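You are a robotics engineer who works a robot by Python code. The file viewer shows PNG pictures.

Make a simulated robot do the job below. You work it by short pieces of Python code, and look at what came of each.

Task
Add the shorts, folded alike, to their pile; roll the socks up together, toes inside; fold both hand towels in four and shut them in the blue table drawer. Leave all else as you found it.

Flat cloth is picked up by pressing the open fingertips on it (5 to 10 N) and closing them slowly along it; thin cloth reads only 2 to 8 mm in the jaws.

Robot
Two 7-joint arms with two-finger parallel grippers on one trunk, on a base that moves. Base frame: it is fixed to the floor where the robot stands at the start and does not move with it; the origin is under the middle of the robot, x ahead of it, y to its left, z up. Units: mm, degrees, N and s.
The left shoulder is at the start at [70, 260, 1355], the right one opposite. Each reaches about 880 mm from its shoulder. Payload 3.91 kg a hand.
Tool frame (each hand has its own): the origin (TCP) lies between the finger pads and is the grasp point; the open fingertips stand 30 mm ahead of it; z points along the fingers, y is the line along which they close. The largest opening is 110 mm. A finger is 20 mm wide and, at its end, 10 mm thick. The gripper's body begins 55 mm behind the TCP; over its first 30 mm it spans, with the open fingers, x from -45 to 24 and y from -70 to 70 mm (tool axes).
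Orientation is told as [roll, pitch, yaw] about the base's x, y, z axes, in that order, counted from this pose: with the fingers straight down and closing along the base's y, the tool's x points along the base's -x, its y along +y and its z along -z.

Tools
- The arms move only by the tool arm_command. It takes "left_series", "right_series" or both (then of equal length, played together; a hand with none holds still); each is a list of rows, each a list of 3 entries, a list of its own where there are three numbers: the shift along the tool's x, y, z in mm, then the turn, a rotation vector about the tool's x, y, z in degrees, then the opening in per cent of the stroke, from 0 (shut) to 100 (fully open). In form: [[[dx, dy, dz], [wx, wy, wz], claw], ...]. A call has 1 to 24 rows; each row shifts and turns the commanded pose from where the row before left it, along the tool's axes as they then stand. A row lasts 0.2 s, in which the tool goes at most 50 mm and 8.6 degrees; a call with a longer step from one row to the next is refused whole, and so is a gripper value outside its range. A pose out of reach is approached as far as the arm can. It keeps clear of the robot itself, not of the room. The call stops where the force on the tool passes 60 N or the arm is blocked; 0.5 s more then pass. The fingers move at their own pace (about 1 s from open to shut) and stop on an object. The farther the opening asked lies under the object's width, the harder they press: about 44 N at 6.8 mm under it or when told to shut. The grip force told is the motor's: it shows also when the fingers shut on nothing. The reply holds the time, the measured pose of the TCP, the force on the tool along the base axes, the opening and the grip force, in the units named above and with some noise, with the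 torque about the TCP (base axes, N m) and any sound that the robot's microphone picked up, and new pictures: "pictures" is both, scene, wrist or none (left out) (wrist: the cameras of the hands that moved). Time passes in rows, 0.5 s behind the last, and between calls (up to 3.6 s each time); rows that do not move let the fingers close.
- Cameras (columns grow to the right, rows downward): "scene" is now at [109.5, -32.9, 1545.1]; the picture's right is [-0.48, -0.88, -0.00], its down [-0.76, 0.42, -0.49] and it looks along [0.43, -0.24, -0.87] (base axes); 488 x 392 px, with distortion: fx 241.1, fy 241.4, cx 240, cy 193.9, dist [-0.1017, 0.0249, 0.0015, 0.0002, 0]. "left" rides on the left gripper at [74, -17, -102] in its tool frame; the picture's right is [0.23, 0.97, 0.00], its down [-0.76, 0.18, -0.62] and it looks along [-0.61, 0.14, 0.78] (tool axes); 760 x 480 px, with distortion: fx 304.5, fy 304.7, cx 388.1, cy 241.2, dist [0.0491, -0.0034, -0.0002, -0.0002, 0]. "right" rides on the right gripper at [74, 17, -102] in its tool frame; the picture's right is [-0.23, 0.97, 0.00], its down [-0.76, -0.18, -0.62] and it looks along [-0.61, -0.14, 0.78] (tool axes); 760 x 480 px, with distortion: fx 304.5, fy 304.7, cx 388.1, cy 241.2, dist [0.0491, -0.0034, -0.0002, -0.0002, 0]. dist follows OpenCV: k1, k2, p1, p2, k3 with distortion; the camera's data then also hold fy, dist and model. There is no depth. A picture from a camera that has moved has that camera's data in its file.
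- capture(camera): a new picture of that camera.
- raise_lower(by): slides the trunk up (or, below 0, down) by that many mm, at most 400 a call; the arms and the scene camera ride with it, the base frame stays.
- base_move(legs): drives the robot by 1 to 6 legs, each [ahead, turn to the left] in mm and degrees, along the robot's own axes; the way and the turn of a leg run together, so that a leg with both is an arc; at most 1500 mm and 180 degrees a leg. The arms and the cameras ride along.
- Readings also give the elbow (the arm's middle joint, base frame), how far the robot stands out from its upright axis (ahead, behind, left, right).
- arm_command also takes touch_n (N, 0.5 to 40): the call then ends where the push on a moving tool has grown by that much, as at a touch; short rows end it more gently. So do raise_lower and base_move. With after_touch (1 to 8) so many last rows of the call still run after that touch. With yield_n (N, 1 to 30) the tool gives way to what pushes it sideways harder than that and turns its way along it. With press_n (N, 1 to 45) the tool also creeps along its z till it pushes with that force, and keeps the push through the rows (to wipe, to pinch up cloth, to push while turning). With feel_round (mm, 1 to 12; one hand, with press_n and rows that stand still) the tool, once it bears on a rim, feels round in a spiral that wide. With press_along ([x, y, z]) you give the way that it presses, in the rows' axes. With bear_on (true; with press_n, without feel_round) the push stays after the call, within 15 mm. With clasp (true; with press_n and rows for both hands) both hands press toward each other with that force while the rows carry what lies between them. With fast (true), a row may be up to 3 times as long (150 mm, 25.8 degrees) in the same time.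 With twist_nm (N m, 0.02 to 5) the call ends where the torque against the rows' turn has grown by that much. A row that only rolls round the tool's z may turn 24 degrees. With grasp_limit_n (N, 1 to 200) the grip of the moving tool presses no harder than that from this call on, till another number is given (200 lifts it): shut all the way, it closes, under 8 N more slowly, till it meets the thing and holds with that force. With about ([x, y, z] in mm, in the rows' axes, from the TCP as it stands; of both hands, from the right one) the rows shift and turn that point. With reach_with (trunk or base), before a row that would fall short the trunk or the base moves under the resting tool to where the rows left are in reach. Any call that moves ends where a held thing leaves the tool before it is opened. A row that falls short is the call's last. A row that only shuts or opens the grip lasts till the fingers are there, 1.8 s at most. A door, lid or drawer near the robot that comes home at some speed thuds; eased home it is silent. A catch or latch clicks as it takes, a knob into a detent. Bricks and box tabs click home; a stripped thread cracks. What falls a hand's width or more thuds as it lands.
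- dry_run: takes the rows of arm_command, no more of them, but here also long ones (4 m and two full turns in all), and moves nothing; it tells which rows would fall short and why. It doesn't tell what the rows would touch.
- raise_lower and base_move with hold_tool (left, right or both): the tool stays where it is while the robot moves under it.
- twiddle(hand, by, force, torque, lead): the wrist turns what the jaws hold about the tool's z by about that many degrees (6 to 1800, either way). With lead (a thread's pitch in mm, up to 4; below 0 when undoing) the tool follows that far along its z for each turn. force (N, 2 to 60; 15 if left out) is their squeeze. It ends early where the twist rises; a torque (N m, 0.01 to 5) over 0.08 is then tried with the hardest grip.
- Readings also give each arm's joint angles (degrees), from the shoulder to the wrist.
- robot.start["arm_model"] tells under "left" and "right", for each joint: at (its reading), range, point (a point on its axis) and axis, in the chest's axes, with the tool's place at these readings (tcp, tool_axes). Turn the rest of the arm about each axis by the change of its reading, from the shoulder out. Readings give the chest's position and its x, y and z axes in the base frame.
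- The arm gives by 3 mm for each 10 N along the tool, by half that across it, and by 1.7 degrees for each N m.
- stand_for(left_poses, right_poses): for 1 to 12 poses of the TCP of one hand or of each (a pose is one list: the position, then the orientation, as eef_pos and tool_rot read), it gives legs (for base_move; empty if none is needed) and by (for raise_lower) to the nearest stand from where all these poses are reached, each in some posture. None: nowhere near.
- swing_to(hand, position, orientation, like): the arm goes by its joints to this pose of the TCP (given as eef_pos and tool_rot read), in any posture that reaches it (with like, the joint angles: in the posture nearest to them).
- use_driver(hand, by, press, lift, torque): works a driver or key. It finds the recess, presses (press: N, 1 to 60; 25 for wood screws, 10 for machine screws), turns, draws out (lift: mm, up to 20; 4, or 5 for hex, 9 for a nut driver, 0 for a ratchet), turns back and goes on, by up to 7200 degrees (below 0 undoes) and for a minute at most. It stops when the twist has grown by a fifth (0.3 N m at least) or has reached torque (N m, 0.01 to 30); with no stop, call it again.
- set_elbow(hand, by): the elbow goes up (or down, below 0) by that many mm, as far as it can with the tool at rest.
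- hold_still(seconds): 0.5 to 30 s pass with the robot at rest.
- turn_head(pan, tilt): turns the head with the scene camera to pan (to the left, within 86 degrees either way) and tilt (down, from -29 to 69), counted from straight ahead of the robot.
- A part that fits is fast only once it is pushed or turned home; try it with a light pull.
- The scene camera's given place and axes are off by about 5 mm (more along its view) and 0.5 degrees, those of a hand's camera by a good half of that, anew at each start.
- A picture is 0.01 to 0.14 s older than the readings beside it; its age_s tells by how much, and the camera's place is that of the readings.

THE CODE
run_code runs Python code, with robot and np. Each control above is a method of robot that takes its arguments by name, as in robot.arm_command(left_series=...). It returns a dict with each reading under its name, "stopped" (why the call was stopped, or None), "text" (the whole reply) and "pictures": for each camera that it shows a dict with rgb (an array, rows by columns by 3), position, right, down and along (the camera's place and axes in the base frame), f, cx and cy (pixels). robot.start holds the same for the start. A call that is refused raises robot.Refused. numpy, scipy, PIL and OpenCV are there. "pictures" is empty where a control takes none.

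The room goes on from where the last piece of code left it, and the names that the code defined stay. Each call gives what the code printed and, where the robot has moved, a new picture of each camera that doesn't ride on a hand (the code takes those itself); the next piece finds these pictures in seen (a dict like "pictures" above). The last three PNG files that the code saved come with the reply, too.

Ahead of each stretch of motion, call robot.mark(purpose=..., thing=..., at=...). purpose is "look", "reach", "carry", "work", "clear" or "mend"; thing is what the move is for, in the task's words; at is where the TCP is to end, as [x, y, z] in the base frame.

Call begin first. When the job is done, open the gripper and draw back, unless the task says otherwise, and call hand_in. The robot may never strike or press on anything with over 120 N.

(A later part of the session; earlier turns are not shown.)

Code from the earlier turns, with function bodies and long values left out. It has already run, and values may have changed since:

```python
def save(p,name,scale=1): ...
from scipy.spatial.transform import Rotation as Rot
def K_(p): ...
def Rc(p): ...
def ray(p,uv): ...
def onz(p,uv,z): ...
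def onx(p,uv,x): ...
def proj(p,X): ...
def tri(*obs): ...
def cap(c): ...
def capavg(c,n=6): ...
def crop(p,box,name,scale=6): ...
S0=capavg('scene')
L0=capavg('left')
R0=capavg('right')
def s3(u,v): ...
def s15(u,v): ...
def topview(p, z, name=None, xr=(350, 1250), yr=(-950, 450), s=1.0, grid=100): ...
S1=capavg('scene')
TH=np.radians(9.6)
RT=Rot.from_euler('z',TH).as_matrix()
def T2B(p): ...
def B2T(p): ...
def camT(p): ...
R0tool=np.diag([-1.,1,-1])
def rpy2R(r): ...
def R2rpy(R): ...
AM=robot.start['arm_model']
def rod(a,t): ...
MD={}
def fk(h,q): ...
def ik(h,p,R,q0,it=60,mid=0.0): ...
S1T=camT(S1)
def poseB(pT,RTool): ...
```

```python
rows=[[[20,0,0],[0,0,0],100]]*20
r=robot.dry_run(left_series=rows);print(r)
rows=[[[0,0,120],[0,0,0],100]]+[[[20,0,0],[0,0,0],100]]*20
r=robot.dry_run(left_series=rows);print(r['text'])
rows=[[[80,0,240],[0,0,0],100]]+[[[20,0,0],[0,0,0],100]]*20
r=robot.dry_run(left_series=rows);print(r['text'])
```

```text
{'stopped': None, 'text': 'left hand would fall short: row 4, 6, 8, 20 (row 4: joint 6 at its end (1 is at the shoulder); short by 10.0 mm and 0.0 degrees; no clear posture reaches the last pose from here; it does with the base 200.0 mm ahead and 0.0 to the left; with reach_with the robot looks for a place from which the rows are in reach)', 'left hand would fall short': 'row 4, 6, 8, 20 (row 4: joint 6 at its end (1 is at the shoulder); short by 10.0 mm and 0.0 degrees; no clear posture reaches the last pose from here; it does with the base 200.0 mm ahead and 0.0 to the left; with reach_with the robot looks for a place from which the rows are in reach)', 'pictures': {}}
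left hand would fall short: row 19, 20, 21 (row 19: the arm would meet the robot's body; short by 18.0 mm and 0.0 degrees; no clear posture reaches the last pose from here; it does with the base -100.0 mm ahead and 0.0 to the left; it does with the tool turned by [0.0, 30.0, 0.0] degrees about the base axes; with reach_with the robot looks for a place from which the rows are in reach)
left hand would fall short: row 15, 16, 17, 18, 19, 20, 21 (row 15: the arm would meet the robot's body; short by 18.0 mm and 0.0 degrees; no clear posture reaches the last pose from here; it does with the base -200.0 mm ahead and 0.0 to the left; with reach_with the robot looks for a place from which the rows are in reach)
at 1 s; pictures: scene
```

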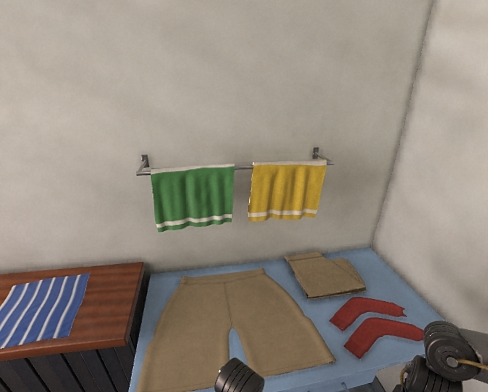

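```python
def toChest(st,p,R):
    a0,b0,psi,zc=st;Rz=Rot.from_euler('z',psi,degrees=True).as_matrix()
    return Rz.T@(np.array(p,float)-[a0,b0,zc]),Rz.T@R
def fromChest(st,P):
    a0,b0,psi,zc=st;Rz=Rot.from_euler('z',psi,degrees=True).as_matrix()
    return P@Rz.T+[a0,b0,zc]
def spheres(h,q):
    x,R,P,A=fk(h,q);out=[]
    def seg(a,b,r,n):
        for t in np.linspace(0,1,n): out.append(np.r_[a+(b-a)*t,r])
    seg(P[1],P[3],60,7);seg(P[3],P[4],48,6);seg(P[4],P[5],48,2);seg(P[5],x-R[:,2]*100,45,3)
    for y in(-45,0,45): out.append(np.r_[x+R@[-10,y,-75],35])
    out.append(np.r_[x+R@[74,-17 if h=='left' else 17,-108],22])
    seg(x-R[:,2]*40,x+R[:,2]*18,14,3)
    return np.array(out)
def clear(qL,qR):
    a=spheres('left',qL);b=spheres('right',qR)
    return (np.linalg.norm(a[:,None,:3]-b[None,:,:3],axis=2)-a[:,None,3]-b[None,:,3]).min()
SEED=np.array([40,35,-55,85,-20,-50,70.])
def trace(h,st,poses,seed=None,mid=6):
    q=SEED.copy() if seed is None else np.array(seed,float);Q=[];E=[]
    for p,R in poses:
        q,e=ik(h,*toChest(st,p,R),q,mid=mid,it=30);q,e=ik(h,*toChest(st,p,R),q,it=20);Q.append(q);E.append(e)
    return np.array(Q),np.array(E)
def arc(p0,p1,hgt,R,n=5):
    out=[]
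    for t in np.linspace(0,1,n):
        tip=np.array(p0)*(1-t)+np.array(p1)*t+[0,0,hgt*np.sin(np.pi*t)]
        out.append((tip-30*R[:,2],R))
    return out
Rf=rpy2R([0,-20,0]);print(Rf[:,2])
res=[]
import itertools,time
t0=time.time()
for a0,b0,psi,zc,tn in itertools.product((260,320),(-150,-75,0),(0,-15,-30),(1200,1300),(0,-25)):
    st=(a0,b0,psi,zc)
    QL,EL=trace('left',st,arc([985,100,780],[985,-280,790],90,Rf))
    QR,ER=trace('right',st,arc([570,210,780],[570,-395,790],160,rpy2R([0,tn,0])))
    c=min(clear(a,b) for a,b in zip(QL,QR))
    res.append((max(EL.max(),ER.max()),c,st,tn,EL.max(),ER.max()))
res.sort(key=lambda r:(round(r[0]/3),-r[1]))
for r in res[:20]: print(np.round(r[4:],1),round(r[1]),r[2],r[3])
print(time.time()-t0)
```

```text
[ 0.34202014  0.         -0.93969262]
[ 0.2 51.9] 139 (320, 0, -30, 1300) -25
[24.2 63.8] 122 (320, 0, -30, 1200) -25
[32.8 68.8] 45 (260, 0, -30, 1300) -25
[ 0.2 74.9] 89 (260, 0, -30, 1200) -25
[ 0.2 82.4] 124 (320, 0, -30, 1300) 0
[16.9 86.8] 13 (320, -75, -15, 1300) -25
[ 0.1 91.8] 83 (320, -75, -15, 1200) -25
[54.5 92.6] 42 (260, -75, -15, 1300) -25
[32.8 96.8] 32 (260, 0, -30, 1300) 0
[33.9 98.3] 73 (260, -75, -15, 1200) -25
[100.5  75.1] 29 (260, 0, -15, 1200) -25
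[16.9 99.4] -18 (320, -75, -15, 1300) 0
[1.000e-01 1.078e+02] 121 (320, -75, -30, 1300) -25
[ 61.6 109.1] 9 (320, 0, -15, 1200) -25
[ 23.3 114.9] 83 (320, -75, -30, 1200) -25
[ 61.8 115. ] 32 (320, -150, 0, 1300) -25
[100.8 113.4] 9 (260, -150, 0, 1200) -25
[116.6  53.7] 75 (320, -75, 0, 1300) -25
[ 36. 117.] 67 (320, -150, 0, 1200) -25
[ 54.5 117.9] 42 (260, -75, -15, 1300) 0
6.721179485321045
at 1 s; pictures: none, as the robot has not moved
```

```python
res=[]
t0=time.time()
for a0,b0,psi,zc in itertools.product((260,320,370),(-75,0,60),(-10,-20,-30,-40),(1200,1280,1350)):
    st=(a0,b0,psi,zc)
    QL,EL=trace('left',st,arc([985,100,780],[985,-280,790],90,Rf,n=3))
    if EL.max()>3: continue
    for rp in ([0,0,0],[0,-25,0],[0,-25,30],[0,-40,30],[0,-30,60],[0,-30,90]):
        QR,ER=trace('right',st,arc([570,210,780],[570,-395,790],160,rpy2R(rp),n=3))
        c=min(clear(a,b) for a,b in zip(QL,QR))
        res.append((max(EL.max(),ER.max()),c,st,rp,ER.round(),QR[0].round()))
res.sort(key=lambda r:(round(r[0]/3),-r[1]))
for r in res[:30]: print(r[4],round(r[1]),r[2],r[3],r[5])
print(time.time()-t0)
```

```text
[0. 0. 0.] 217 (370, 60, -40, 1350) [0, -40, 30] [ -8.  -6. -99.  83.  36. -47. -10.]
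[0. 0. 0.] 200 (370, 0, -30, 1350) [0, -40, 30] [  -2.  -16. -112.   70.   44.  -50.    9.]
[0. 0. 0.] 179 (370, 0, -30, 1350) [0, -30, 60] [  4. -14. -94.  78.  -5. -62.  10.]
[0. 0. 0.] 176 (370, 60, -40, 1350) [0, -25, 30] [  14.  -15. -112.   83.   -3.  -74.   49.]
[0. 0. 0.] 169 (370, 0, -40, 1350) [0, -40, 30] [  -9.  -14. -105.   71.   38.  -45.   -4.]
[0. 0. 0.] 168 (320, 0, -40, 1350) [0, -30, 60] [ -1. -21. -85.  68. -10. -59.  -5.]
[0. 0. 0.] 168 (370, 0, -40, 1350) [0, -30, 60] [  1. -16. -95.  76. -10. -61.   5.]
[0. 0. 0.] 166 (370, 0, -30, 1350) [0, -25, 30] [   4.  -21. -110.   71.   26.  -71.   24.]
[0. 0. 0.] 159 (370, 0, -30, 1350) [0, -30, 90] [ 15. -20. -88.  68. -47. -50.  19.]
[0. 0. 0.] 158 (370, 60, -40, 1350) [0, -30, 90] [ 21. -18. -94.  73. -56. -44.  25.]
[1. 0. 0.] 151 (370, 0, -40, 1350) [0, -25, 30] [  -5.  -21. -108.   69.   33.  -66.    5.]
[0. 0. 0.] -39 (370, 60, -40, 1280) [0, -30, 90] [ 24. -21. -90.  84. -73. -47.  44.]
[0. 0. 2.] 168 (320, 0, -40, 1350) [0, -40, 30] [  -3.  -19. -105.   66.   30.  -47.    7.]
[8. 0. 5.] 171 (370, 60, -40, 1350) [0, -25, 0] [   9.  -21. -124.   74.   35.  -81.   49.]
[ 0. 13.  0.] 184 (370, 60, -40, 1350) [0, -30, 60] [  5.  -9. -90.  85. -20. -63.  12.]
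[11. 13.  0.] -19 (320, 60, -30, 1200) [0, -30, 60] [ 30. -21. -85.  99. -82. -63.  93.]
[11.  0.  0.] -46 (320, 60, -30, 1200) [0, -30, 90] [ 36. -21. -82.  93. -82. -42.  65.]
[22.  0.  0.] 202 (260, 0, -40, 1280) [0, -40, 30] [   8.  -21. -106.   76.   20.  -60.   18.]
[21.  0.  0.] 164 (370, -75, -20, 1350) [0, -30, 60] [ -3. -21. -90.  66.  14. -57.  -5.]
[20.  7. 18.] 152 (260, 0, -30, 1200) [0, -40, 30] [  18.  -21. -103.   91.   24.  -77.   24.]
[12. 27.  0.] 28 (370, 60, -40, 1280) [0, -25, 0] [  14.  -21. -111.   90.  -19.  -95.   91.]
[ 0. 26.  0.] 8 (370, 60, -40, 1280) [0, -25, 30] [  13.  -17. -102.   93.  -34.  -85.   70.]
[31.  0.  0.] 217 (370, -75, -30, 1350) [0, -30, 60] [  2. -21. -99.  66.  -1. -57.  10.]
[32. 10. 22.] 145 (320, -75, -20, 1280) [0, -30, 60] [ 12. -21. -90.  78. -14. -67.  28.]
[32.  0.  0.] 143 (320, 0, -40, 1350) [0, -25, 30] [   3.  -21. -106.   68.   17.  -67.   19.]
[ 0. 34. 14.] 35 (370, 60, -40, 1280) [0, -40, 30] [  -9.   -8. -103.   95.   52.  -57.  -24.]
[39. 11. 21.] 151 (370, -75, -20, 1350) [0, -30, 90] [  1. -21. -74.  65. -26. -59. -11.]
[40.  0.  0.] 146 (370, 0, -30, 1350) [0, -25, 0] [  11.  -21. -117.   74.   16.  -78.   70.]
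[40. 42.  1.] 147 (320, 0, -40, 1350) [0, -30, 90] [ -5. -21. -66.  67. -31. -65. -33.]
[45. 26.  0.] 182 (260, 0, -40, 1280) [0, -30, 60] [  4. -21. -81.  77. -24. -67.   7.]
5.768265962600708
at 1 s; pictures: none, as the robot has not moved
```

```python
L0T=camT(L0);R0T=camT(R0);S0T=camT(S0)
print('leg L',onz(L0T,s15(716,150),0).round(),'leg R',onz(L0T,s15(143,115),0).round(),onz(R0T,s15(440,258),0).round(),onz(S0T,s3(878,585),0).round())
print('bin top',tri((S0T,s3(975,597)),(R0T,s15(390,195))), [onz(R0T,s15(310,80),z).round() for z in (300,400,500)], onz(R0T,s15(480,30),20).round())
res=[]
t0=time.time()
for a0,b0,psi,zc in itertools.product((330,370,410),(-200,-260,-320),(10,20,30,40),(1280,1350,1400)):
    st=(a0,b0,psi,zc)
    QR,ER=trace('right',st,arc([985,100,780],[985,-280,790],90,Rf,n=3))
    if ER.max()>3: continue
    for rp in ([0,0,0],[0,-20,0],[0,-35,0],[0,-30,-15]):
        QL,EL=trace('left',st,arc([570,210,780],[570,-395,790],160,rpy2R(rp),n=3))
        c=min(clear(a,b) for a,b in zip(QL,QR))
        res.append((max(EL.max(),ER.max()),c,st,rp,EL.round(),QL[-1].round(),QR[0].round()))
res.sort(key=lambda r:(round(r[0]/3),-r[1]))
for r in res[:24]: print(r[4],round(r[1]),r[2],r[3],r[5],r[6])
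print(time.time()-t0)
```

```text
leg L [537. 216.   0.] leg R [ 555. -884.    0.] [ 560. -898.    0.] [ 539. -889.    0.]
bin top (array([ 219., -405.,  998.]), [23.3, 23.3]) [array([ 195., -761.,  300.]), array([ 202., -710.,  400.]), array([ 209., -659.,  500.])] [ 228. -584.   20.]
[0. 0. 0.] 146 (410, -200, 40, 1400) [0, -30, -15] [  -2.  -20. -127.   61.   41.  -62.   31.] [ 40.  -3. -43.  35.  -9. -63.  86.]
[0. 0. 0.] 62 (410, -200, 40, 1350) [0, -30, -15] [  -6.  -20. -124.   69.   60.  -65.    7.] [ 38.   1. -40.  51. -17. -75.  91.]
[0. 0. 4.] 270 (370, -200, 40, 1400) [0, -30, -15] [ -11.  -21. -107.   57.   44.  -50.    9.] [ 48.  -9. -33.  10.   0. -50.  71.]
[0. 0. 3.] 66 (410, -200, 40, 1350) [0, -35, 0] [-30. -21. -96.  60.  64. -28. -10.] [ 38.   1. -40.  51. -17. -75.  91.]
[0. 0. 3.] 57 (370, -200, 40, 1350) [0, -30, -15] [ -15.  -21. -105.   66.   56.  -52.   -9.] [ 42.   0. -38.  41. -17. -69.  88.]
[0. 0. 9.] 147 (410, -200, 40, 1400) [0, -35, 0] [ -24.  -21. -101.   50.   58.  -30.    6.] [ 40.  -3. -43.  35.  -9. -63.  86.]
[ 0. 10.  1.] 107 (410, -260, 40, 1350) [0, -35, 0] [  -0.  -21. -137.   69.   82.  -70.   14.] [ 49. -12. -39.  20.  -5. -61.  81.]
[ 0. 13.  0.] 110 (410, -260, 40, 1350) [0, -30, -15] [  23.  -21. -132.   89.   -9.  -83.   92.] [ 49. -12. -39.  20.  -5. -61.  81.]
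[ 0. 12.  0.] 79 (410, -200, 30, 1350) [0, -30, -15] [ -13.  -21. -109.   66.   67.  -55.   -5.] [ 47. -14. -45.  26.  -9. -63.  81.]
[ 0. 12.  0.] 34 (330, -260, 40, 1280) [0, -30, -15] [  21.  -21. -109.   91.  -24.  -87.   84.] [ 60. -11. -27.  10.   0. -60.  65.]
[ 0.  5. 23.] 56 (410, -200, 30, 1350) [0, -20, 0] [  10.  -21. -114.   78.   -5.  -87.   88.] [ 47. -14. -45.  26.  -9. -63.  81.]
[ 0.  0. 28.] 135 (410, -200, 40, 1400) [0, -20, 0] [  -3.  -21. -122.   61.   41.  -72.   39.] [ 40.  -3. -43.  35.  -9. -63.  86.]
[ 0. 19. 31.] 81 (330, -200, 40, 1350) [0, -30, -15] [ -10.  -21. -103.   65.   51.  -55.   -5.] [ 49.  -2. -36.  25. -13. -60.  80.]
[ 0. 32. 20.] 45 (370, -260, 40, 1280) [0, -35, 0] [  22.  -21. -120.   96.  -16.  -97.   99.] [ 51.  -6. -36.  34. -19. -73.  88.]
[ 0. 34.  0.] 44 (370, -260, 40, 1280) [0, -30, -15] [  19.  -20. -111.   95.  -39.  -91.   99.] [ 51.  -6. -36.  34. -19. -73.  88.]
[ 0.  0. 40.] 257 (370, -200, 40, 1400) [0, -20, 0] [  -6.  -21. -110.   60.   44.  -66.   26.] [ 48.  -9. -33.  10.   0. -50.  71.]
[ 0.  4. 39.] 99 (410, -200, 30, 1350) [0, -35, 0] [ -22.  -21. -103.   58.   75.  -35.    1.] [ 47. -14. -45.  26.  -9. -63.  81.]
[ 0.  0. 40.] 90 (370, -200, 40, 1350) [0, -35, 0] [ -18.  -21. -109.   58.   68.  -43.    2.] [ 42.   0. -38.  41. -17. -69.  88.]
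[ 0. 38. 22.] 20 (370, -200, 30, 1280) [0, -30, -15] [  19.  -21. -112.   91.  -12.  -90.   82.] [ 50. -10. -40.  36. -20. -73.  86.]
[ 0.  0. 42.] 258 (370, -200, 40, 1400) [0, -35, 0] [ -13.  -21. -115.   49.   58.  -45.   19.] [ 48.  -9. -33.  10.   0. -50.  71.]
[ 0. 42. 35.] 83 (410, -200, 40, 1400) [0, 0, 0] [ -5. -21. -99.  65.  13. -83.  46.] [ 40.  -3. -43.  35.  -9. -63.  86.]
[ 0. 43. 25.] 44 (330, -260, 40, 1280) [0, -35, 0] [  24.  -21. -121.   93.    7.  -92.   78.] [ 60. -11. -27.  10.   0. -60.  65.]
[ 0. 45.  0.] 31 (410, -260, 40, 1350) [0, 0, 0] [ -2. -21. -87.  75. -28. -97.  75.] [ 49. -12. -39.  20.  -5. -61.  81.]
[ 0. 44. 29.] 7 (330, -200, 40, 1280) [0, -30, -15] [  13.  -21. -115.   86.   15.  -80.   46.] [ 46.   3. -31.  47. -28. -77.  91.]
4.156978130340576
at 1 s; pictures: none, as the robot has not moved
```

```python
from scipy.interpolate import PchipInterpolator
from scipy.spatial.transform import Slerp
rng=np.random.default_rng(0)
def sols(h,st,p,R,n=14):
    out=[]
    for i in range(n):
        s=SEED+rng.normal(0,1,7)*[25,25,45,25,40,30,50];s=np.clip(s,MD[h]['lo']+5,MD[h]['hi']-5)
        q,e=ik(h,*toChest(st,p,R),s,it=50)
        if e<1.5: out.append(q)
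    return out
def tipP(tip,R): return np.array(tip,float)-30*R[:,2]
for psi in (35,20,10,0,-10,-20):
  for zc in (1300,1355):
    st=(370,-190,psi,zc)
    for rp in ([0,0,0],[0,-25,0]):
        Rn=rpy2R(rp)
        A=sols('left',st,tipP([570,-365,790],Rn),Rn);B=sols('right',st,tipP([990,-245,790],Rf),Rf)
        cs=[clear(a,b) for a in A for b in B]
        print(psi,zc,rp,len(A),len(B),np.round([min(cs),max(cs)]) if cs else None)
for zc in (1300,1355):
    st=(370,-190,35,zc)
    print(np.round(sols('right',st,tipP([990,70,780],Rf),Rf)[:3]))
```

```text
35 1300 [0, 0, 0] 0 14 None
35 1300 [0, -25, 0] 0 14 None
35 1355 [0, 0, 0] 0 14 None
35 1355 [0, -25, 0] 0 14 None
20 1300 [0, 0, 0] 0 14 None
20 1300 [0, -25, 0] 0 14 None
20 1355 [0, 0, 0] 0 13 None
20 1355 [0, -25, 0] 0 14 None
10 1300 [0, 0, 0] 0 14 None
10 1300 [0, -25, 0] 12 14 [ 41. 200.]
10 1355 [0, 0, 0] 13 14 [-24. 189.]
10 1355 [0, -25, 0] 12 13 [ 13. 204.]
0 1300 [0, 0, 0] 11 13 [-43. 141.]
0 1300 [0, -25, 0] 9 14 [  1. 182.]
0 1355 [0, 0, 0] 12 12 [-37. 118.]
0 1355 [0, -25, 0] 12 12 [  6. 208.]
-10 1300 [0, 0, 0] 10 14 [-47. 103.]
-10 1300 [0, -25, 0] 12 14 [ -4. 156.]
-10 1355 [0, 0, 0] 8 14 [-7. 95.]
-10 1355 [0, -25, 0] 8 14 [ 12. 178.]
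-20 1300 [0, 0, 0] 7 0 None
-20 1300 [0, -25, 0] 10 0 None
-20 1355 [0, 0, 0] 10 0 None
-20 1355 [0, -25, 0] 12 0 None
[[ 39.   1. -33.  57. -18. -81.  81.]
 [ 36.  -3. -32.  57.  15. -81.  49.]
 [ 51.   4. -49.  46. -54. -67. 124.]]
[[ 56.  -1. -73.  27. -48. -44. 132.]
 [ 43.   0. -42.  42. -21. -67.  90.]
 [ 42. -20.   1.  29.  46. -47.   4.]]
at 1 s; pictures: none, as the robot has not moved
```

```python
last=dict(robot.start)
def upd(r):
    for k,v in r.items():
        if k not in('pictures','text'): last[k]=v
    return r
def pose(h): return B2T(last[h+'_eef_pos']),RT.T@rpy2R(last[h+'_tool_rot'])
def tip(h):
    p,R=pose(h);return p+30*R[:,2]
def stand():
    x,y,hd=last['robot x, y, heading'];p=B2T([x,y,0]);return (p[0],p[1],hd-9.6,last['chest position'][2])
OP={'left':110.,'right':110.}
def rep(r=None):
    if r is not None and r.get('stopped'): print('STOPPED',r['stopped'])
    if r is not None:
        for k in r:
            if k not in robot.start and k!='pictures': print('  ',k,':',r[k])
    for h in('left','right'):
        p,R=pose(h)
        print(h,'tip',tip(h).round(1),'rpy',R2rpy(R).round(1),'F',B2T(last[h+'_wrist_force']).round(1),'op',last[h+'_opening'],'gf',last[h+'_grasp_force'],'q',np.round(last[h+'_joint angles']).astype(int),'elb',B2T(last[h+'_elbow']).round())
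    print('stand',np.round(stand(),1),'t',last['time_s'])
def W(tp,R,op=None):
    if np.shape(R)==(3,): R=rpy2R(R)
    return (np.array(tp,float),R,op)
def _cost(w,v,wv):
    return np.array([max(np.linalg.norm((b[0]-30*b[1][:,2])-(a[0]-30*a[1][:,2]))/v,np.degrees(Rot.from_matrix(a[1].T@b[1]).magnitude())/wv,abs(b[2]-a[2])/25,1e-3) for a,b in zip(w[:-1],w[1:])])
def plan(left=None,right=None,v=40,wv=7,n=None,ease=True,start=None):
    H={}
    for h,w in(('left',left),('right',right)):
        if w is None: continue
        if isinstance(w,tuple): w=[w]
        s0=start[h] if start else (tip(h),pose(h)[1],OP[h])
        ws=[s0]
        for x in w: ws.append((x[0],x[1],ws[-1][2] if x[2] is None else x[2]))
        H[h]=ws
    C={h:_cost(H[h],v,wv) for h in H}
    if len(H)==2 and len(C['left'])==len(C['right']):
        c=np.maximum(C['left'],C['right']);C={h:c for h in H}
    tot=max(C[h].sum() for h in H)
    N=n or max(1,int(np.ceil(tot))+(1 if ease and tot>2 else 0))
    while True:
        sp=np.ones(N)
        if ease and N>=4: sp[0]=sp[-1]=0.5
        s=np.minimum(np.r_[0,np.cumsum(sp)]/sp.sum(),1.0)
        out={};ok=True;smp={}
        for h in H:
            kn=np.r_[0,np.cumsum(C[h])];kn/=kn[-1];ws=H[h]
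            tp=np.array([x[0] for x in ws])
            P=PchipInterpolator(kn,tp)(s)
            Rs=Slerp(kn,Rot.from_matrix([x[1] for x in ws]))(s).as_matrix()
            O=np.interp(s,kn,[x[2] for x in ws])
            P=P-30*Rs[:,:,2];rows=[]
            for i in range(N):
                d=Rs[i].T@(P[i+1]-P[i]);w=Rot.from_matrix(Rs[i].T@Rs[i+1]).as_rotvec(degrees=True)
                if np.linalg.norm(d)>49.5 or np.linalg.norm(w)>8.5: ok=False
                rows.append([d.round(3).tolist(),w.round(4).tolist(),float(np.clip(O[i+1]/1.1,0,100).round(2))])
            out[h]=rows;smp[h]=(P,Rs)
        if ok: break
        N+=1
    plan.smp=smp
    return out
def dry(rows):
    N=len(next(iter(rows.values())))
    if N>24:
        rr={}
        k=int(np.ceil(N/24))
        for h in rows:
            P,Rs=plan.smp[h];idx=list(range(0,N,k))+[N]
            rr[h]=[[(Rs[i].T@(P[j]-P[i])).tolist(),Rot.from_matrix(Rs[i].T@Rs[j]).as_rotvec(degrees=True).tolist(),rows[h][j-1][2]] for i,j in zip(idx[:-1],idx[1:])]
        rows=rr
    return robot.dry_run(**{h+'_series':rows[h] for h in rows})['text']
def run(rows,quiet=False,**kw):
    N=len(next(iter(rows.values())));k=int(np.ceil(N/24));m=int(np.ceil(N/k))
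    for i in range(0,N,m):
        r=upd(robot.arm_command(**{h+'_series':rows[h][i:i+m] for h in rows},**kw))
        for h in rows: OP[h]=rows[h][min(N,i+m)-1][2]*1.1
        if r['stopped']: break
    if not quiet: rep(r)
    return r
def mark(purpose,thing,tp,R=None):
    p=np.array(tp,float)-(30*R[:,2] if R is not None else np.array([0,0,-30.]))
    robot.mark(purpose=purpose,thing=thing,at=[float(x) for x in T2B(p).round(0)])
def viaStand(st_future,tp,R):
    p,Rc_=toChest(st_future,tp,R);st=stand()
    return fromChest(st,p),Rot.from_euler('z',st[2],degrees=True).as_matrix()@Rc_
ST1=(370,-190,35,1355)
Rn=rpy2R([0,-25,0])
pl,Rl=viaStand(ST1,[545,185,890],Rn)
pr,Rr=viaStand(ST1,[790,-60,900],Rf)
print(pl,R2rpy(Rl),pr,R2rpy(Rr))
rows=plan(left=W(pl,Rl,40),right=W(pr,Rr,40))
print(len(rows['left']),dry(rows))
```

```text
[388.9306565  141.39889162 890.        ] [-3.18055468e-15 -2.50000000e+01 -4.47000000e+01] [ 390.74482541 -205.07868167  900.        ] [-3.18055468e-15 -2.00000000e+01 -4.47000000e+01]
8 left hand would fall short: row 5, 6, 7, 8 (row 5: the arm would meet the robot's body; short by 31.0 mm and 6.0 degrees; another posture of the arm reaches the last pose; with reach_with the robot looks for a place from which the rows are in reach)
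right hand would fall short: row 3, 4, 5, 6, 7, 8 (row 3: joint 5, 7 at its end (1 is at the shoulder); short by 5.0 mm and 1.0 degrees; another posture of the arm reaches the last pose; with reach_with the robot looks for a place from which the rows are in reach)
at 1 s; pictures: scene
```

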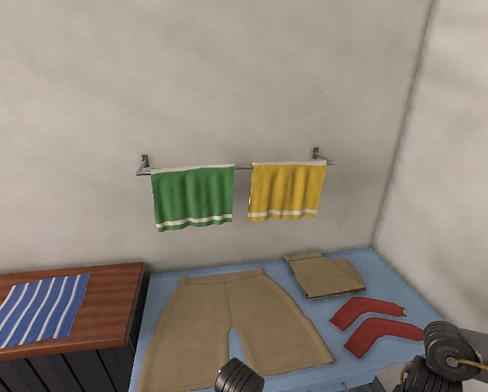

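```python
def margin(h,q):
    m=MD[h];return np.minimum(q-m['lo'],m['hi']-q).min()
def show(h,st,tp,R,n=30):
    S=sols(h,st,tipP(tp,R),R,n);S.sort(key=lambda q:q[2])
    lastq=None
    for q in S:
        if lastq is not None and np.abs(q-lastq).max()<14: continue
        lastq=q;print(h,q.round(),'m',round(margin(h,q)),'elb',fromChest(st,fk(h,q)[2][3]).round())
show('left',stand(),pl,Rl);print()
show('right',stand(),pr,Rr);print()
show('left',(370,-190,5,1355),[570,-365,790],Rn);print()
show('right',(370,-190,5,1355),[990,-245,790],Rf);print()
show('right',ST1,[990,70,780],Rf)
```

```text
left [  83.   38. -145.  132.  -10.  -54.  111.] m 2 elb [ 451.  405. 1291.]
left [  60.   50. -106.  132.  -41.  -54.  111.] m 12 elb [ 382.  470. 1212.]
left [ 49.  51. -90. 132. -51. -54. 111.] m 12 elb [ 356.  478. 1182.]
left [ 39.  50. -75. 132. -61. -54. 111.] m 12 elb [ 331.  479. 1152.]
left [ 26.  46. -55. 132. -75. -54. 111.] m 9 elb [ 294.  469. 1109.]
left [ -3.  21. -40. 132.  82. -99. -69.] m 2 elb [138. 356. 994.]
left [-11.   7. -20. 132.  58. -99. -69.] m 12 elb [ 73. 283. 980.]
left [-14. -17.   7. 132.  22. -99. -69.] m 6 elb [ 37. 144. 997.]

right [  86.    1. -128.  114.  -75.  -29. -118.] m 9 elb [ 400. -312. 1308.]

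left [  18.  -21. -119.   74.   45.  -94.   67.] m 2 elb [ 525.  -77. 1024.]
left [  20.  -19. -112.   77.   15.  -95.   91.] m 4 elb [ 536.  -63. 1022.]
left [  19.  -18. -105.   78.  -12.  -95.  112.] m 5 elb [ 538.  -63. 1023.]
left [  19.  -20. -101.   76.  -32.  -95.  128.] m 3 elb [ 537.  -71. 1026.]

right [ 56.  10. -84.  58. -52. -41. 126.] m 32 elb [ 779. -451. 1146.]
right [ 49.  10. -68.  59. -51. -50. 113.] m 33 elb [ 757. -455. 1116.]
right [ 36.   7. -43.  62. -38. -66.  81.] m 30 elb [ 703. -446. 1062.]
right [ 32.   5. -36.  64. -28. -70.  66.] m 28 elb [ 682. -435. 1046.]
right [ 28.   1. -31.  66. -12. -73.  47.] m 24 elb [ 660. -418. 1032.]
right [ 26.  -2. -28.  67.   1. -73.  32.] m 21 elb [ 647. -401. 1026.]
right [ 24.  -7. -24.  66.  20. -72.  10.] m 16 elb [ 635. -370. 1025.]
right [ 24. -13. -16.  63.  36. -67. -12.] m 10 elb [ 630. -332. 1033.]

right [ 62.  -6. -98.  21. -52. -24. 150.] m 17 elb [ 804. -119. 1174.]
right [ 57.  -2. -77.  26. -49. -40. 135.] m 21 elb [ 815. -143. 1158.]
right [ 53.   0. -62.  31. -43. -52. 122.] m 23 elb [ 815. -163. 1138.]
right [ 48.   1. -51.  37. -34. -61. 107.] m 24 elb [ 806. -180. 1114.]
right [ 42.  -0. -41.  42. -20. -68.  89.] m 23 elb [ 787. -190. 1091.]
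right [ 38.  -3. -34.  44.   2. -70.  64.] m 20 elb [ 760. -186. 1074.]
right [ 37.  -6. -30.  43.  15. -69.  50.] m 17 elb [ 745. -174. 1072.]
right [ 37. -12. -20.  38.  32. -63.  28.] m 11 elb [ 726. -147. 1081.]
right [ 41. -18.  -5.  31.  44. -52.   9.] m 5 elb [ 719. -117. 1103.]
at 1 s; pictures: none, as the robot has not moved
```

```python
Rv=rpy2R([0,0,0])
pl,Rl=viaStand(ST1,[565,185,865],Rv)
Rr0=rpy2R([0,-15,15])
pr,Rr=viaStand(ST1,[850,-10,870],Rr0)
show('left',stand(),pl,Rl);print()
show('right',stand(),pr,Rr);print()
rows=plan(left=W(pl,Rl,40),right=W(pr,Rr,40))
print(len(rows['left']),dry(rows))
show('left',ST1,[570,190,780],Rv)
```

```text
left [  91.   15. -143.  117.  -40.  -21.  147.] m 4 elb [ 492.  262. 1335.]
left [  74.   28. -112.  115.  -68.  -26.  140.] m 16 elb [ 464.  339. 1245.]
left [ 65.  30. -98. 115. -80. -29. 138.] m 4 elb [ 444.  354. 1204.]

right [  32.   12.  -69.   95.   74. -110.   12.] m 5 elb [ 221. -356. 1041.]
right [  17.    7.  -40.  101.   17. -103.   42.] m 12 elb [ 155. -321. 1002.]
right [  14.    3.  -27.  101.  -11. -103.   57.] m 12 elb [ 142. -293.  994.]
right [  13.   -2.  -17.  100.  -34. -104.   69.] m 11 elb [ 142. -264.  994.]
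right [  13.   -6.  -10.   99.  -49. -105.   78.] m 10 elb [ 148. -243.  997.]
right [  15.  -14.    3.   95.  -75. -110.   91.] m 5 elb [ 166. -203. 1008.]

8 left hand would fall short: row 3, 4, 5, 6, 7, 8 (row 3: the arm would meet the robot's body; short by 11.0 mm and 2.0 degrees; another posture of the arm reaches the last pose; with reach_with the robot looks for a place from which the rows are in reach)
right hand would fall short: row 5, 6, 7, 8 (row 5: joint 5, 7 at its end (1 is at the shoulder); short by 6.0 mm and 1.0 degrees; another posture of the arm reaches the last pose; with reach_with the robot looks for a place from which the rows are in reach)
left [  78.   16. -142.  102.  -37.  -21.  136.] m 5 elb [ 522.  337. 1256.]
left [  63.   27. -111.  100.  -60.  -30.  124.] m 24 elb [ 443.  360. 1184.]
left [ 53.  30. -95.  99. -70. -35. 119.] m 14 elb [ 410.  352. 1146.]
left [ 43.  29. -78.  97. -80. -41. 114.] m 4 elb [ 383.  332. 1109.]
left [   0.    8.  -28.  102.   37. -101.  -43.] m 14 elb [282. 109. 978.]
left [  -3.    3.  -16.  104.   10. -100.  -29.] m 15 elb [282.  77. 976.]
left [  -3.   -4.   -3.  103.  -21. -101.  -12.] m 14 elb [299.  47. 976.]
left [  -2.   -8.    6.  102.  -41. -102.   -1.] m 13 elb [319.  33. 979.]
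left [   2.  -15.   20.   99.  -70. -106.   14.] m 8 elb [362.  17. 988.]
at 1 s; pictures: scene
```

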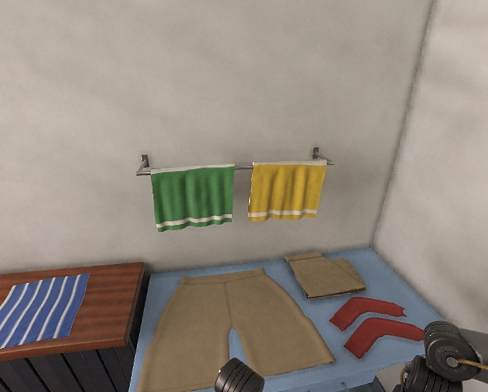

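```python
def dryseq(**seqs):
    kw={}
    for h,seq in seqs.items():
        p,R=pose(h);rows=[]
        for st,tp,Rw in seq:
            if np.shape(Rw)==(3,): Rw=rpy2R(Rw)
            t2,R2=viaStand(st,tp,Rw);t2=t2+[0,0,0];p2=tipP(t2,R2)
            rows.append([(R.T@(p2-p)).tolist(),Rot.from_matrix(R.T@R2).as_rotvec(degrees=True).tolist(),40]);p,R=p2,R2
        kw[h+'_series']=rows
    return robot.dry_run(**kw)['text']
ST2=(370,-190,5,1355)
def lerpst(t): return tuple(np.array(ST1)*(1-t)+np.array(ST2)*t)
for rp0 in ([0,0,0],[0,-15,0],[0,-25,0]):
    seq=[(ST1,[620,120,840],[0,rp0[1],20]),(ST1,[570,185,810],rp0),(ST1,[570,185,780],rp0),(ST1,[570,140,850],[0,-25,0]),(ST1,[570,30,900],[0,-25,0]),(lerpst(.5),[570,-30,900],[0,-25,0]),(ST2,[570,-90,900],[0,-25,0]),(ST2,[570,-250,870],[0,-25,0]),(ST2,[570,-365,790],[0,-25,0])]
    print(rp0,dryseq(left=seq))
```

```text
[0, 0, 0] left hand would fall short: row 1, 2, 3, 4, 8, 9 (row 1: the arm would meet the robot's body; short by 34.0 mm and 5.0 degrees; no clear posture reaches the last pose from here; it does with the tool turned by [-27.0, 2.0, -13.0] degrees about the base axes; with reach_with the robot looks for a place from which the rows are in reach)
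[0, -15, 0] left hand would fall short: row 3, 8, 9 (row 3: the arm would meet the robot's body; short by 9.0 mm and 0.0 degrees; no clear posture reaches the last pose from here; it does with the tool turned by [-27.0, 2.0, -13.0] degrees about the base axes; with reach_with the robot looks for a place from which the rows are in reach)
[0, -25, 0] left hand would fall short: row 2, 5, 6, 7, 8, 9 (row 2: the arm would meet the robot's body; short by 40.0 mm and 9.0 degrees; no clear posture reaches the last pose from here; it does with the tool turned by [-27.0, 2.0, -13.0] degrees about the base axes; with reach_with the robot looks for a place from which the rows are in reach)
at 1 s; pictures: scene
```

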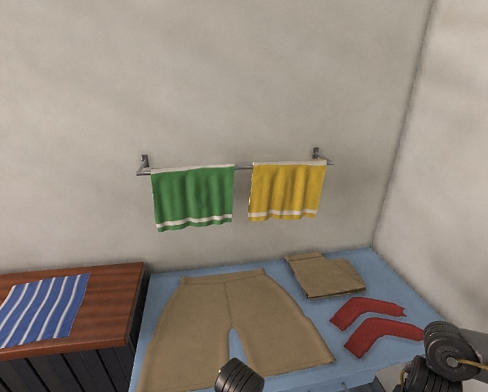

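```python
from scipy.optimize import least_squares
pS=[(915,640),(935,608),(975,596),(1010,602),(1032,622)]
pR=[(189,40),(210,115),(260,175),(320,204),(360,206),(400,178),(415,140),(416,90),(385,35)]
def f(x):
    out=[]
    for uv in pS: out.append(np.linalg.norm(onz(S0T,s3(*uv),x[2])[:2]-x[:2])-x[3])
    for uv in pR: out.append(np.linalg.norm(onz(R0T,s15(*uv),x[2])[:2]-x[:2])-x[3])
    return out
s=least_squares(f,[200,-750,400,120]);print(s.x.round(),s.fun.round())
print('pedal',[onz(R0T,s15(*uv),25).round() for uv in[(488,55),(470,0),(465,65)]])
print('wall base',[onz(R0T,s15(*uv),0).round() for uv in[(385,200),(520,385)]])
crop(R0,(100,0,400,220),'a.png',4)
```

```text
[ 215. -749.  354.  126.] [ 2. -4. -6.  2. -4. -3.  2.  6.  4.  3. -4. -3.  5.  0.]
pedal [array([ 262., -589.,   25.]), array([ 188., -578.,   25.]), array([ 260., -634.,   25.])]
wall base [array([ 402., -929.,    0.]), array([ 987., -910.,    0.])]
at 1 s; pictures: a.png
```

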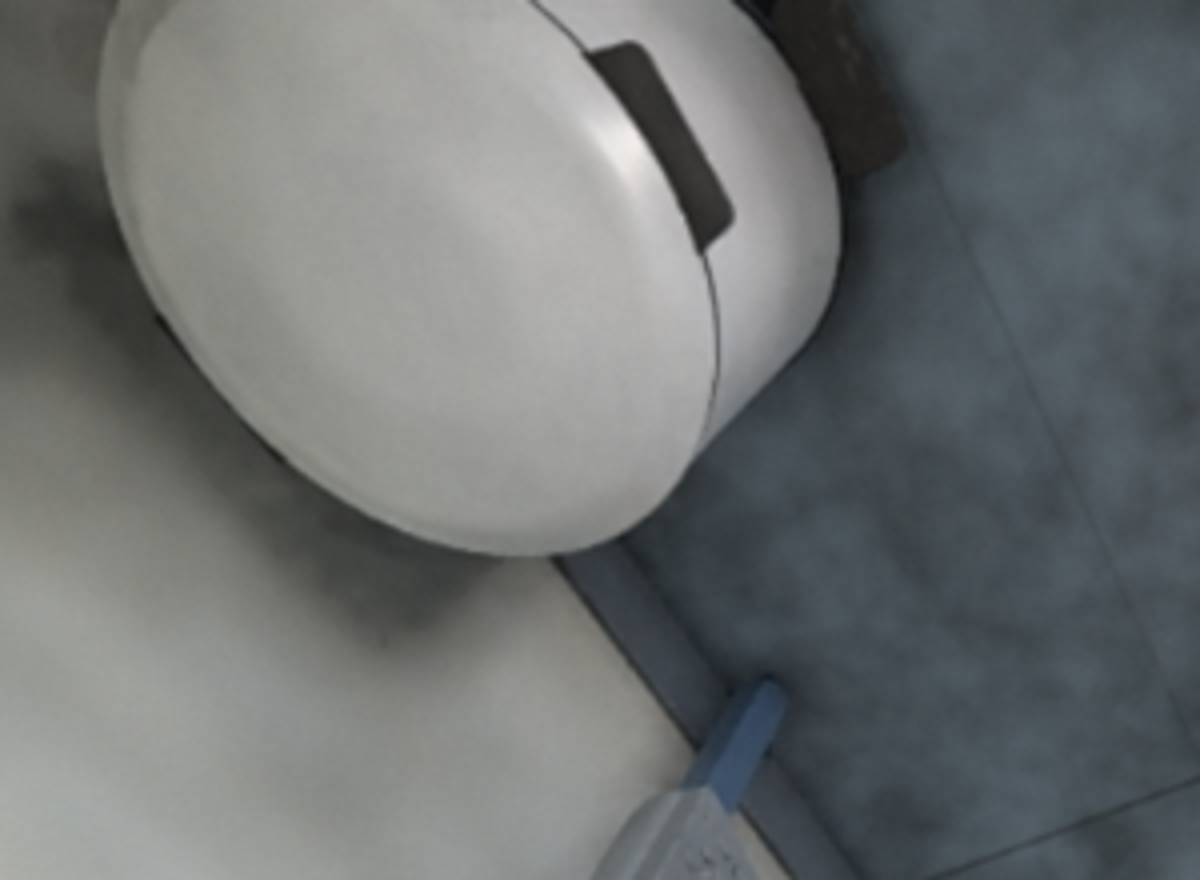

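```python
for ST in [(370,-230,42,1355),(350,-220,42,1355)]:
  for rp in ([0,-10,0],[0,-15,10],[0,0,10]):
    print(ST,rp,dryseq(left=[(ST,[575,175,845],rp),(ST,[575,185,780],rp)]))
  show('right',ST,[990,70,780],rpy2R([0,-22,12]))
```

```text
(370, -230, 42, 1355) [0, -10, 0] left hand would fall short: row 1, 2 (row 1: the arm would meet the robot's body; short by 112.0 mm and 29.0 degrees; another posture of the arm reaches the last pose; with reach_with the robot looks for a place from which the rows are in reach)
(370, -230, 42, 1355) [0, -15, 10] left hand would fall short: row 1 (row 1: the arm would meet the robot's body; short by 79.0 mm and 16.0 degrees; another posture of the arm reaches the last pose; with reach_with the robot looks for a place from which the rows are in reach)
(370, -230, 42, 1355) [0, 0, 10] left hand would fall short: row 1, 2 (row 1: the arm would meet the robot's body; short by 111.0 mm and 21.0 degrees; another posture of the arm reaches the last pose; with reach_with the robot looks for a place from which the rows are in reach)
right [  66.    3. -115.   39.  -48.  -17.  162.] m 10 elb [ 845. -142. 1191.]
right [  63.    5. -100.   38.  -50.  -26.  150.] m 22 elb [ 847. -155. 1176.]
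right [ 57.   7. -82.  39. -49. -39. 136.] m 30 elb [ 847. -175. 1154.]
right [ 52.   8. -66.  41. -45. -49. 122.] m 31 elb [ 841. -192. 1132.]
right [ 45.   8. -51.  45. -36. -60. 103.] m 31 elb [ 825. -210. 1103.]
right [ 41.   7. -42.  48. -26. -65.  89.] m 30 elb [ 809. -218. 1084.]
right [ 37.   5. -36.  50. -14. -68.  74.] m 28 elb [ 791. -220. 1070.]
right [ 34.   1. -29.  51.   4. -69.  53.] m 24 elb [ 764. -213. 1057.]
right [ 36. -14.  -2.  42.  42. -53.  -2.] m 9 elb [ 710. -145. 1077.]
(350, -220, 42, 1355) [0, -10, 0] left hand would fall short: row 1, 2 (row 1: the arm would meet the robot's body; short by 97.0 mm and 28.0 degrees; another posture of the arm reaches the last pose; with reach_with the robot looks for a place from which the rows are in reach)
(350, -220, 42, 1355) [0, -15, 10] every row is in reach
(350, -220, 42, 1355) [0, 0, 10] left hand would fall short: row 1, 2 (row 1: the arm would meet the robot's body; short by 96.0 mm and 21.0 degrees; another posture of the arm reaches the last pose; with reach_with the robot looks for a place from which the rows are in reach)
right [  68.    4. -121.   38.  -46.  -12.  163.] m 9 elb [ 830. -134. 1196.]
right [ 62.   7. -96.  36. -49. -28. 144.] m 28 elb [ 833. -156. 1172.]
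right [ 56.   9. -75.  37. -47. -41. 127.] m 32 elb [ 831. -177. 1148.]
right [ 51.  10. -61.  40. -42. -51. 114.] m 33 elb [ 824. -192. 1127.]
right [ 44.   9. -46.  45. -32. -60.  95.] m 32 elb [ 806. -208. 1098.]
right [ 40.   7. -37.  47. -20. -65.  79.] m 30 elb [ 787. -213. 1079.]
right [ 36.   4. -31.  49.  -6. -67.  62.] m 27 elb [ 766. -211. 1066.]
right [ 34.  -1. -24.  49.  11. -67.  41.] m 22 elb [ 741. -197. 1058.]
right [ 37. -13.  -1.  41.  40. -53.  -1.] m 10 elb [ 703. -140. 1078.]
at 1 s; pictures: scene
```

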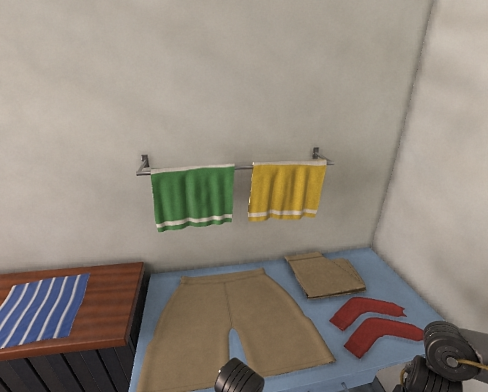

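```python
ST1=(360,-225,42,1355)
def best(h,st,tp,R,like,n=40):
    S=sols(h,st,tipP(tp,R),R,n)
    q,e=ik(h,*toChest(st,tipP(tp,R),R),like)
    if e<1.5:S.append(q)
    return min(S,key=lambda q:np.linalg.norm(q-like)+ 8*max(0,15-margin(h,q)))
def swing(h,tp,R,like=None):
    pb=poseB(tipP(tp,R),R)
    kw={} if like is None else dict(like=[float(x) for x in like])
    r=upd(robot.swing_to(hand=h,position=pb[:3],orientation=pb[3:],**kw));rep(r);return r
Rl0=rpy2R([0,-10,5])
pl,Rl=viaStand(ST1,[570,175,855],Rl0)
pr,Rr=viaStand(ST1,[830,0,865],rpy2R([0,-20,25]))
show('left',stand(),pl,Rl);show('right',stand(),pr,Rr)
qL=best('left',stand(),pl,Rl,np.array([60,25,-100,105,-65,-35,130]));qR=best('right',stand(),pr,Rr,np.array([22,12,-45,95,10,-100,45]))
print(qL.round(),qR.round(),pl,pr)
```

```text
left [  84.   20. -133.  111.  -41.  -27.  136.] m 14 elb [ 486.  287. 1298.]
left [  65.   29. -101.  109.  -66.  -34.  127.] m 18 elb [ 447.  346. 1206.]
left [ 55.  30. -84. 108. -78. -38. 123.] m 6 elb [ 420.  355. 1161.]
left [  20.   18.  -58.  108.   82. -113.  -58.] m 2 elb [ 267.  308. 1014.]
left [   3.    4.  -25.  112.   29. -105.  -39.] m 10 elb [165. 249. 979.]
left [  -0.   -7.   -7.  113.   -6. -104.  -25.] m 11 elb [134. 192. 979.]
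left [   2.  -19.   14.  111.  -44. -106.  -10.] m 4 elb [134. 120. 997.]
right [  72.   16. -109.   98.  -72.  -40. -170.] m 2 elb [ 359. -406. 1234.]
right [  32.   15.  -72.   97.   82. -105.    5.] m 2 elb [ 215. -372. 1042.]
right [  22.   14.  -57.  101.   51. -100.   22.] m 15 elb [ 171. -363. 1017.]
right [ 17.  12. -44. 103.  22. -98.  39.] m 17 elb [ 143. -349. 1003.]
right [ 14.  10. -35. 104.   2. -97.  50.] m 18 elb [ 132. -335.  996.]
right [ 12.   6. -26. 104. -20. -98.  63.] m 17 elb [ 128. -315.  992.]
right [ 12.   2. -18. 102. -40. -99.  74.] m 16 elb [ 132. -293.  991.]
right [  14.   -5.   -5.   99.  -71. -102.   92.] m 13 elb [ 149. -252.  996.]
[ 65.  29. -99. 109. -67. -34. 127.] [ 15.  11. -40. 104.  13. -98.  44.] [444.83187991  81.05173681 855.        ] [ 468.63856334 -231.45145009  865.        ]
at 1 s; pictures: none, as the robot has not moved
```

```python
mark('reach','shorts',pr,Rr)
swing('right',pr,Rr,qR)
mark('reach','shorts',pl,Rl)
swing('left',pl,Rl,qL)
L1=capavg('left');R1=capavg('right');save(L1,'left.png',1.5);save(R1,'right.png',1.5)
print(last['stands out'])
```

```text
left tip [381.2 -65.5 866.2] rpy [ 0.   0.  -9.6] F [ 0.1 -0.  -0.1] op 109.9 gf 0.0 q [  11   -7  -41  100    4 -113   38] elb [192. 163. 993.]
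right tip [ 468.4 -232.   864.8] rpy [  0.2 -19.8 -26.8] F [0.4 0.4 0. ] op 109.9 gf 0.1 q [ 15  11 -39 104  13 -98  43] elb [ 136. -340.  999.]
stand [ 8.0000e-01 -2.1000e+00 -9.7000e+00  1.3548e+03] t 3.9
left tip [444.8  81.5 854.6] rpy [ -0.2 -10.  -46.8] F [ 0.2 -0.2 -0.3] op 109.9 gf 0.2 q [ 64  29 -99 109 -67 -34 126] elb [ 443.  349. 1201.]
right tip [ 468.5 -231.7  864.8] rpy [  0.1 -19.8 -26.8] F [ 0.1  0.3 -0.2] op 109.9 gf 0.0 q [ 15  11 -39 104  13 -98  43] elb [ 136. -340.  999.]
stand [ 8.0000e-01 -2.1000e+00 -9.7000e+00  1.3546e+03] t 6.4
[530.0, 280.0, 480.0, 380.0]
at 6 s; pictures: scene, left.png, right.png
```

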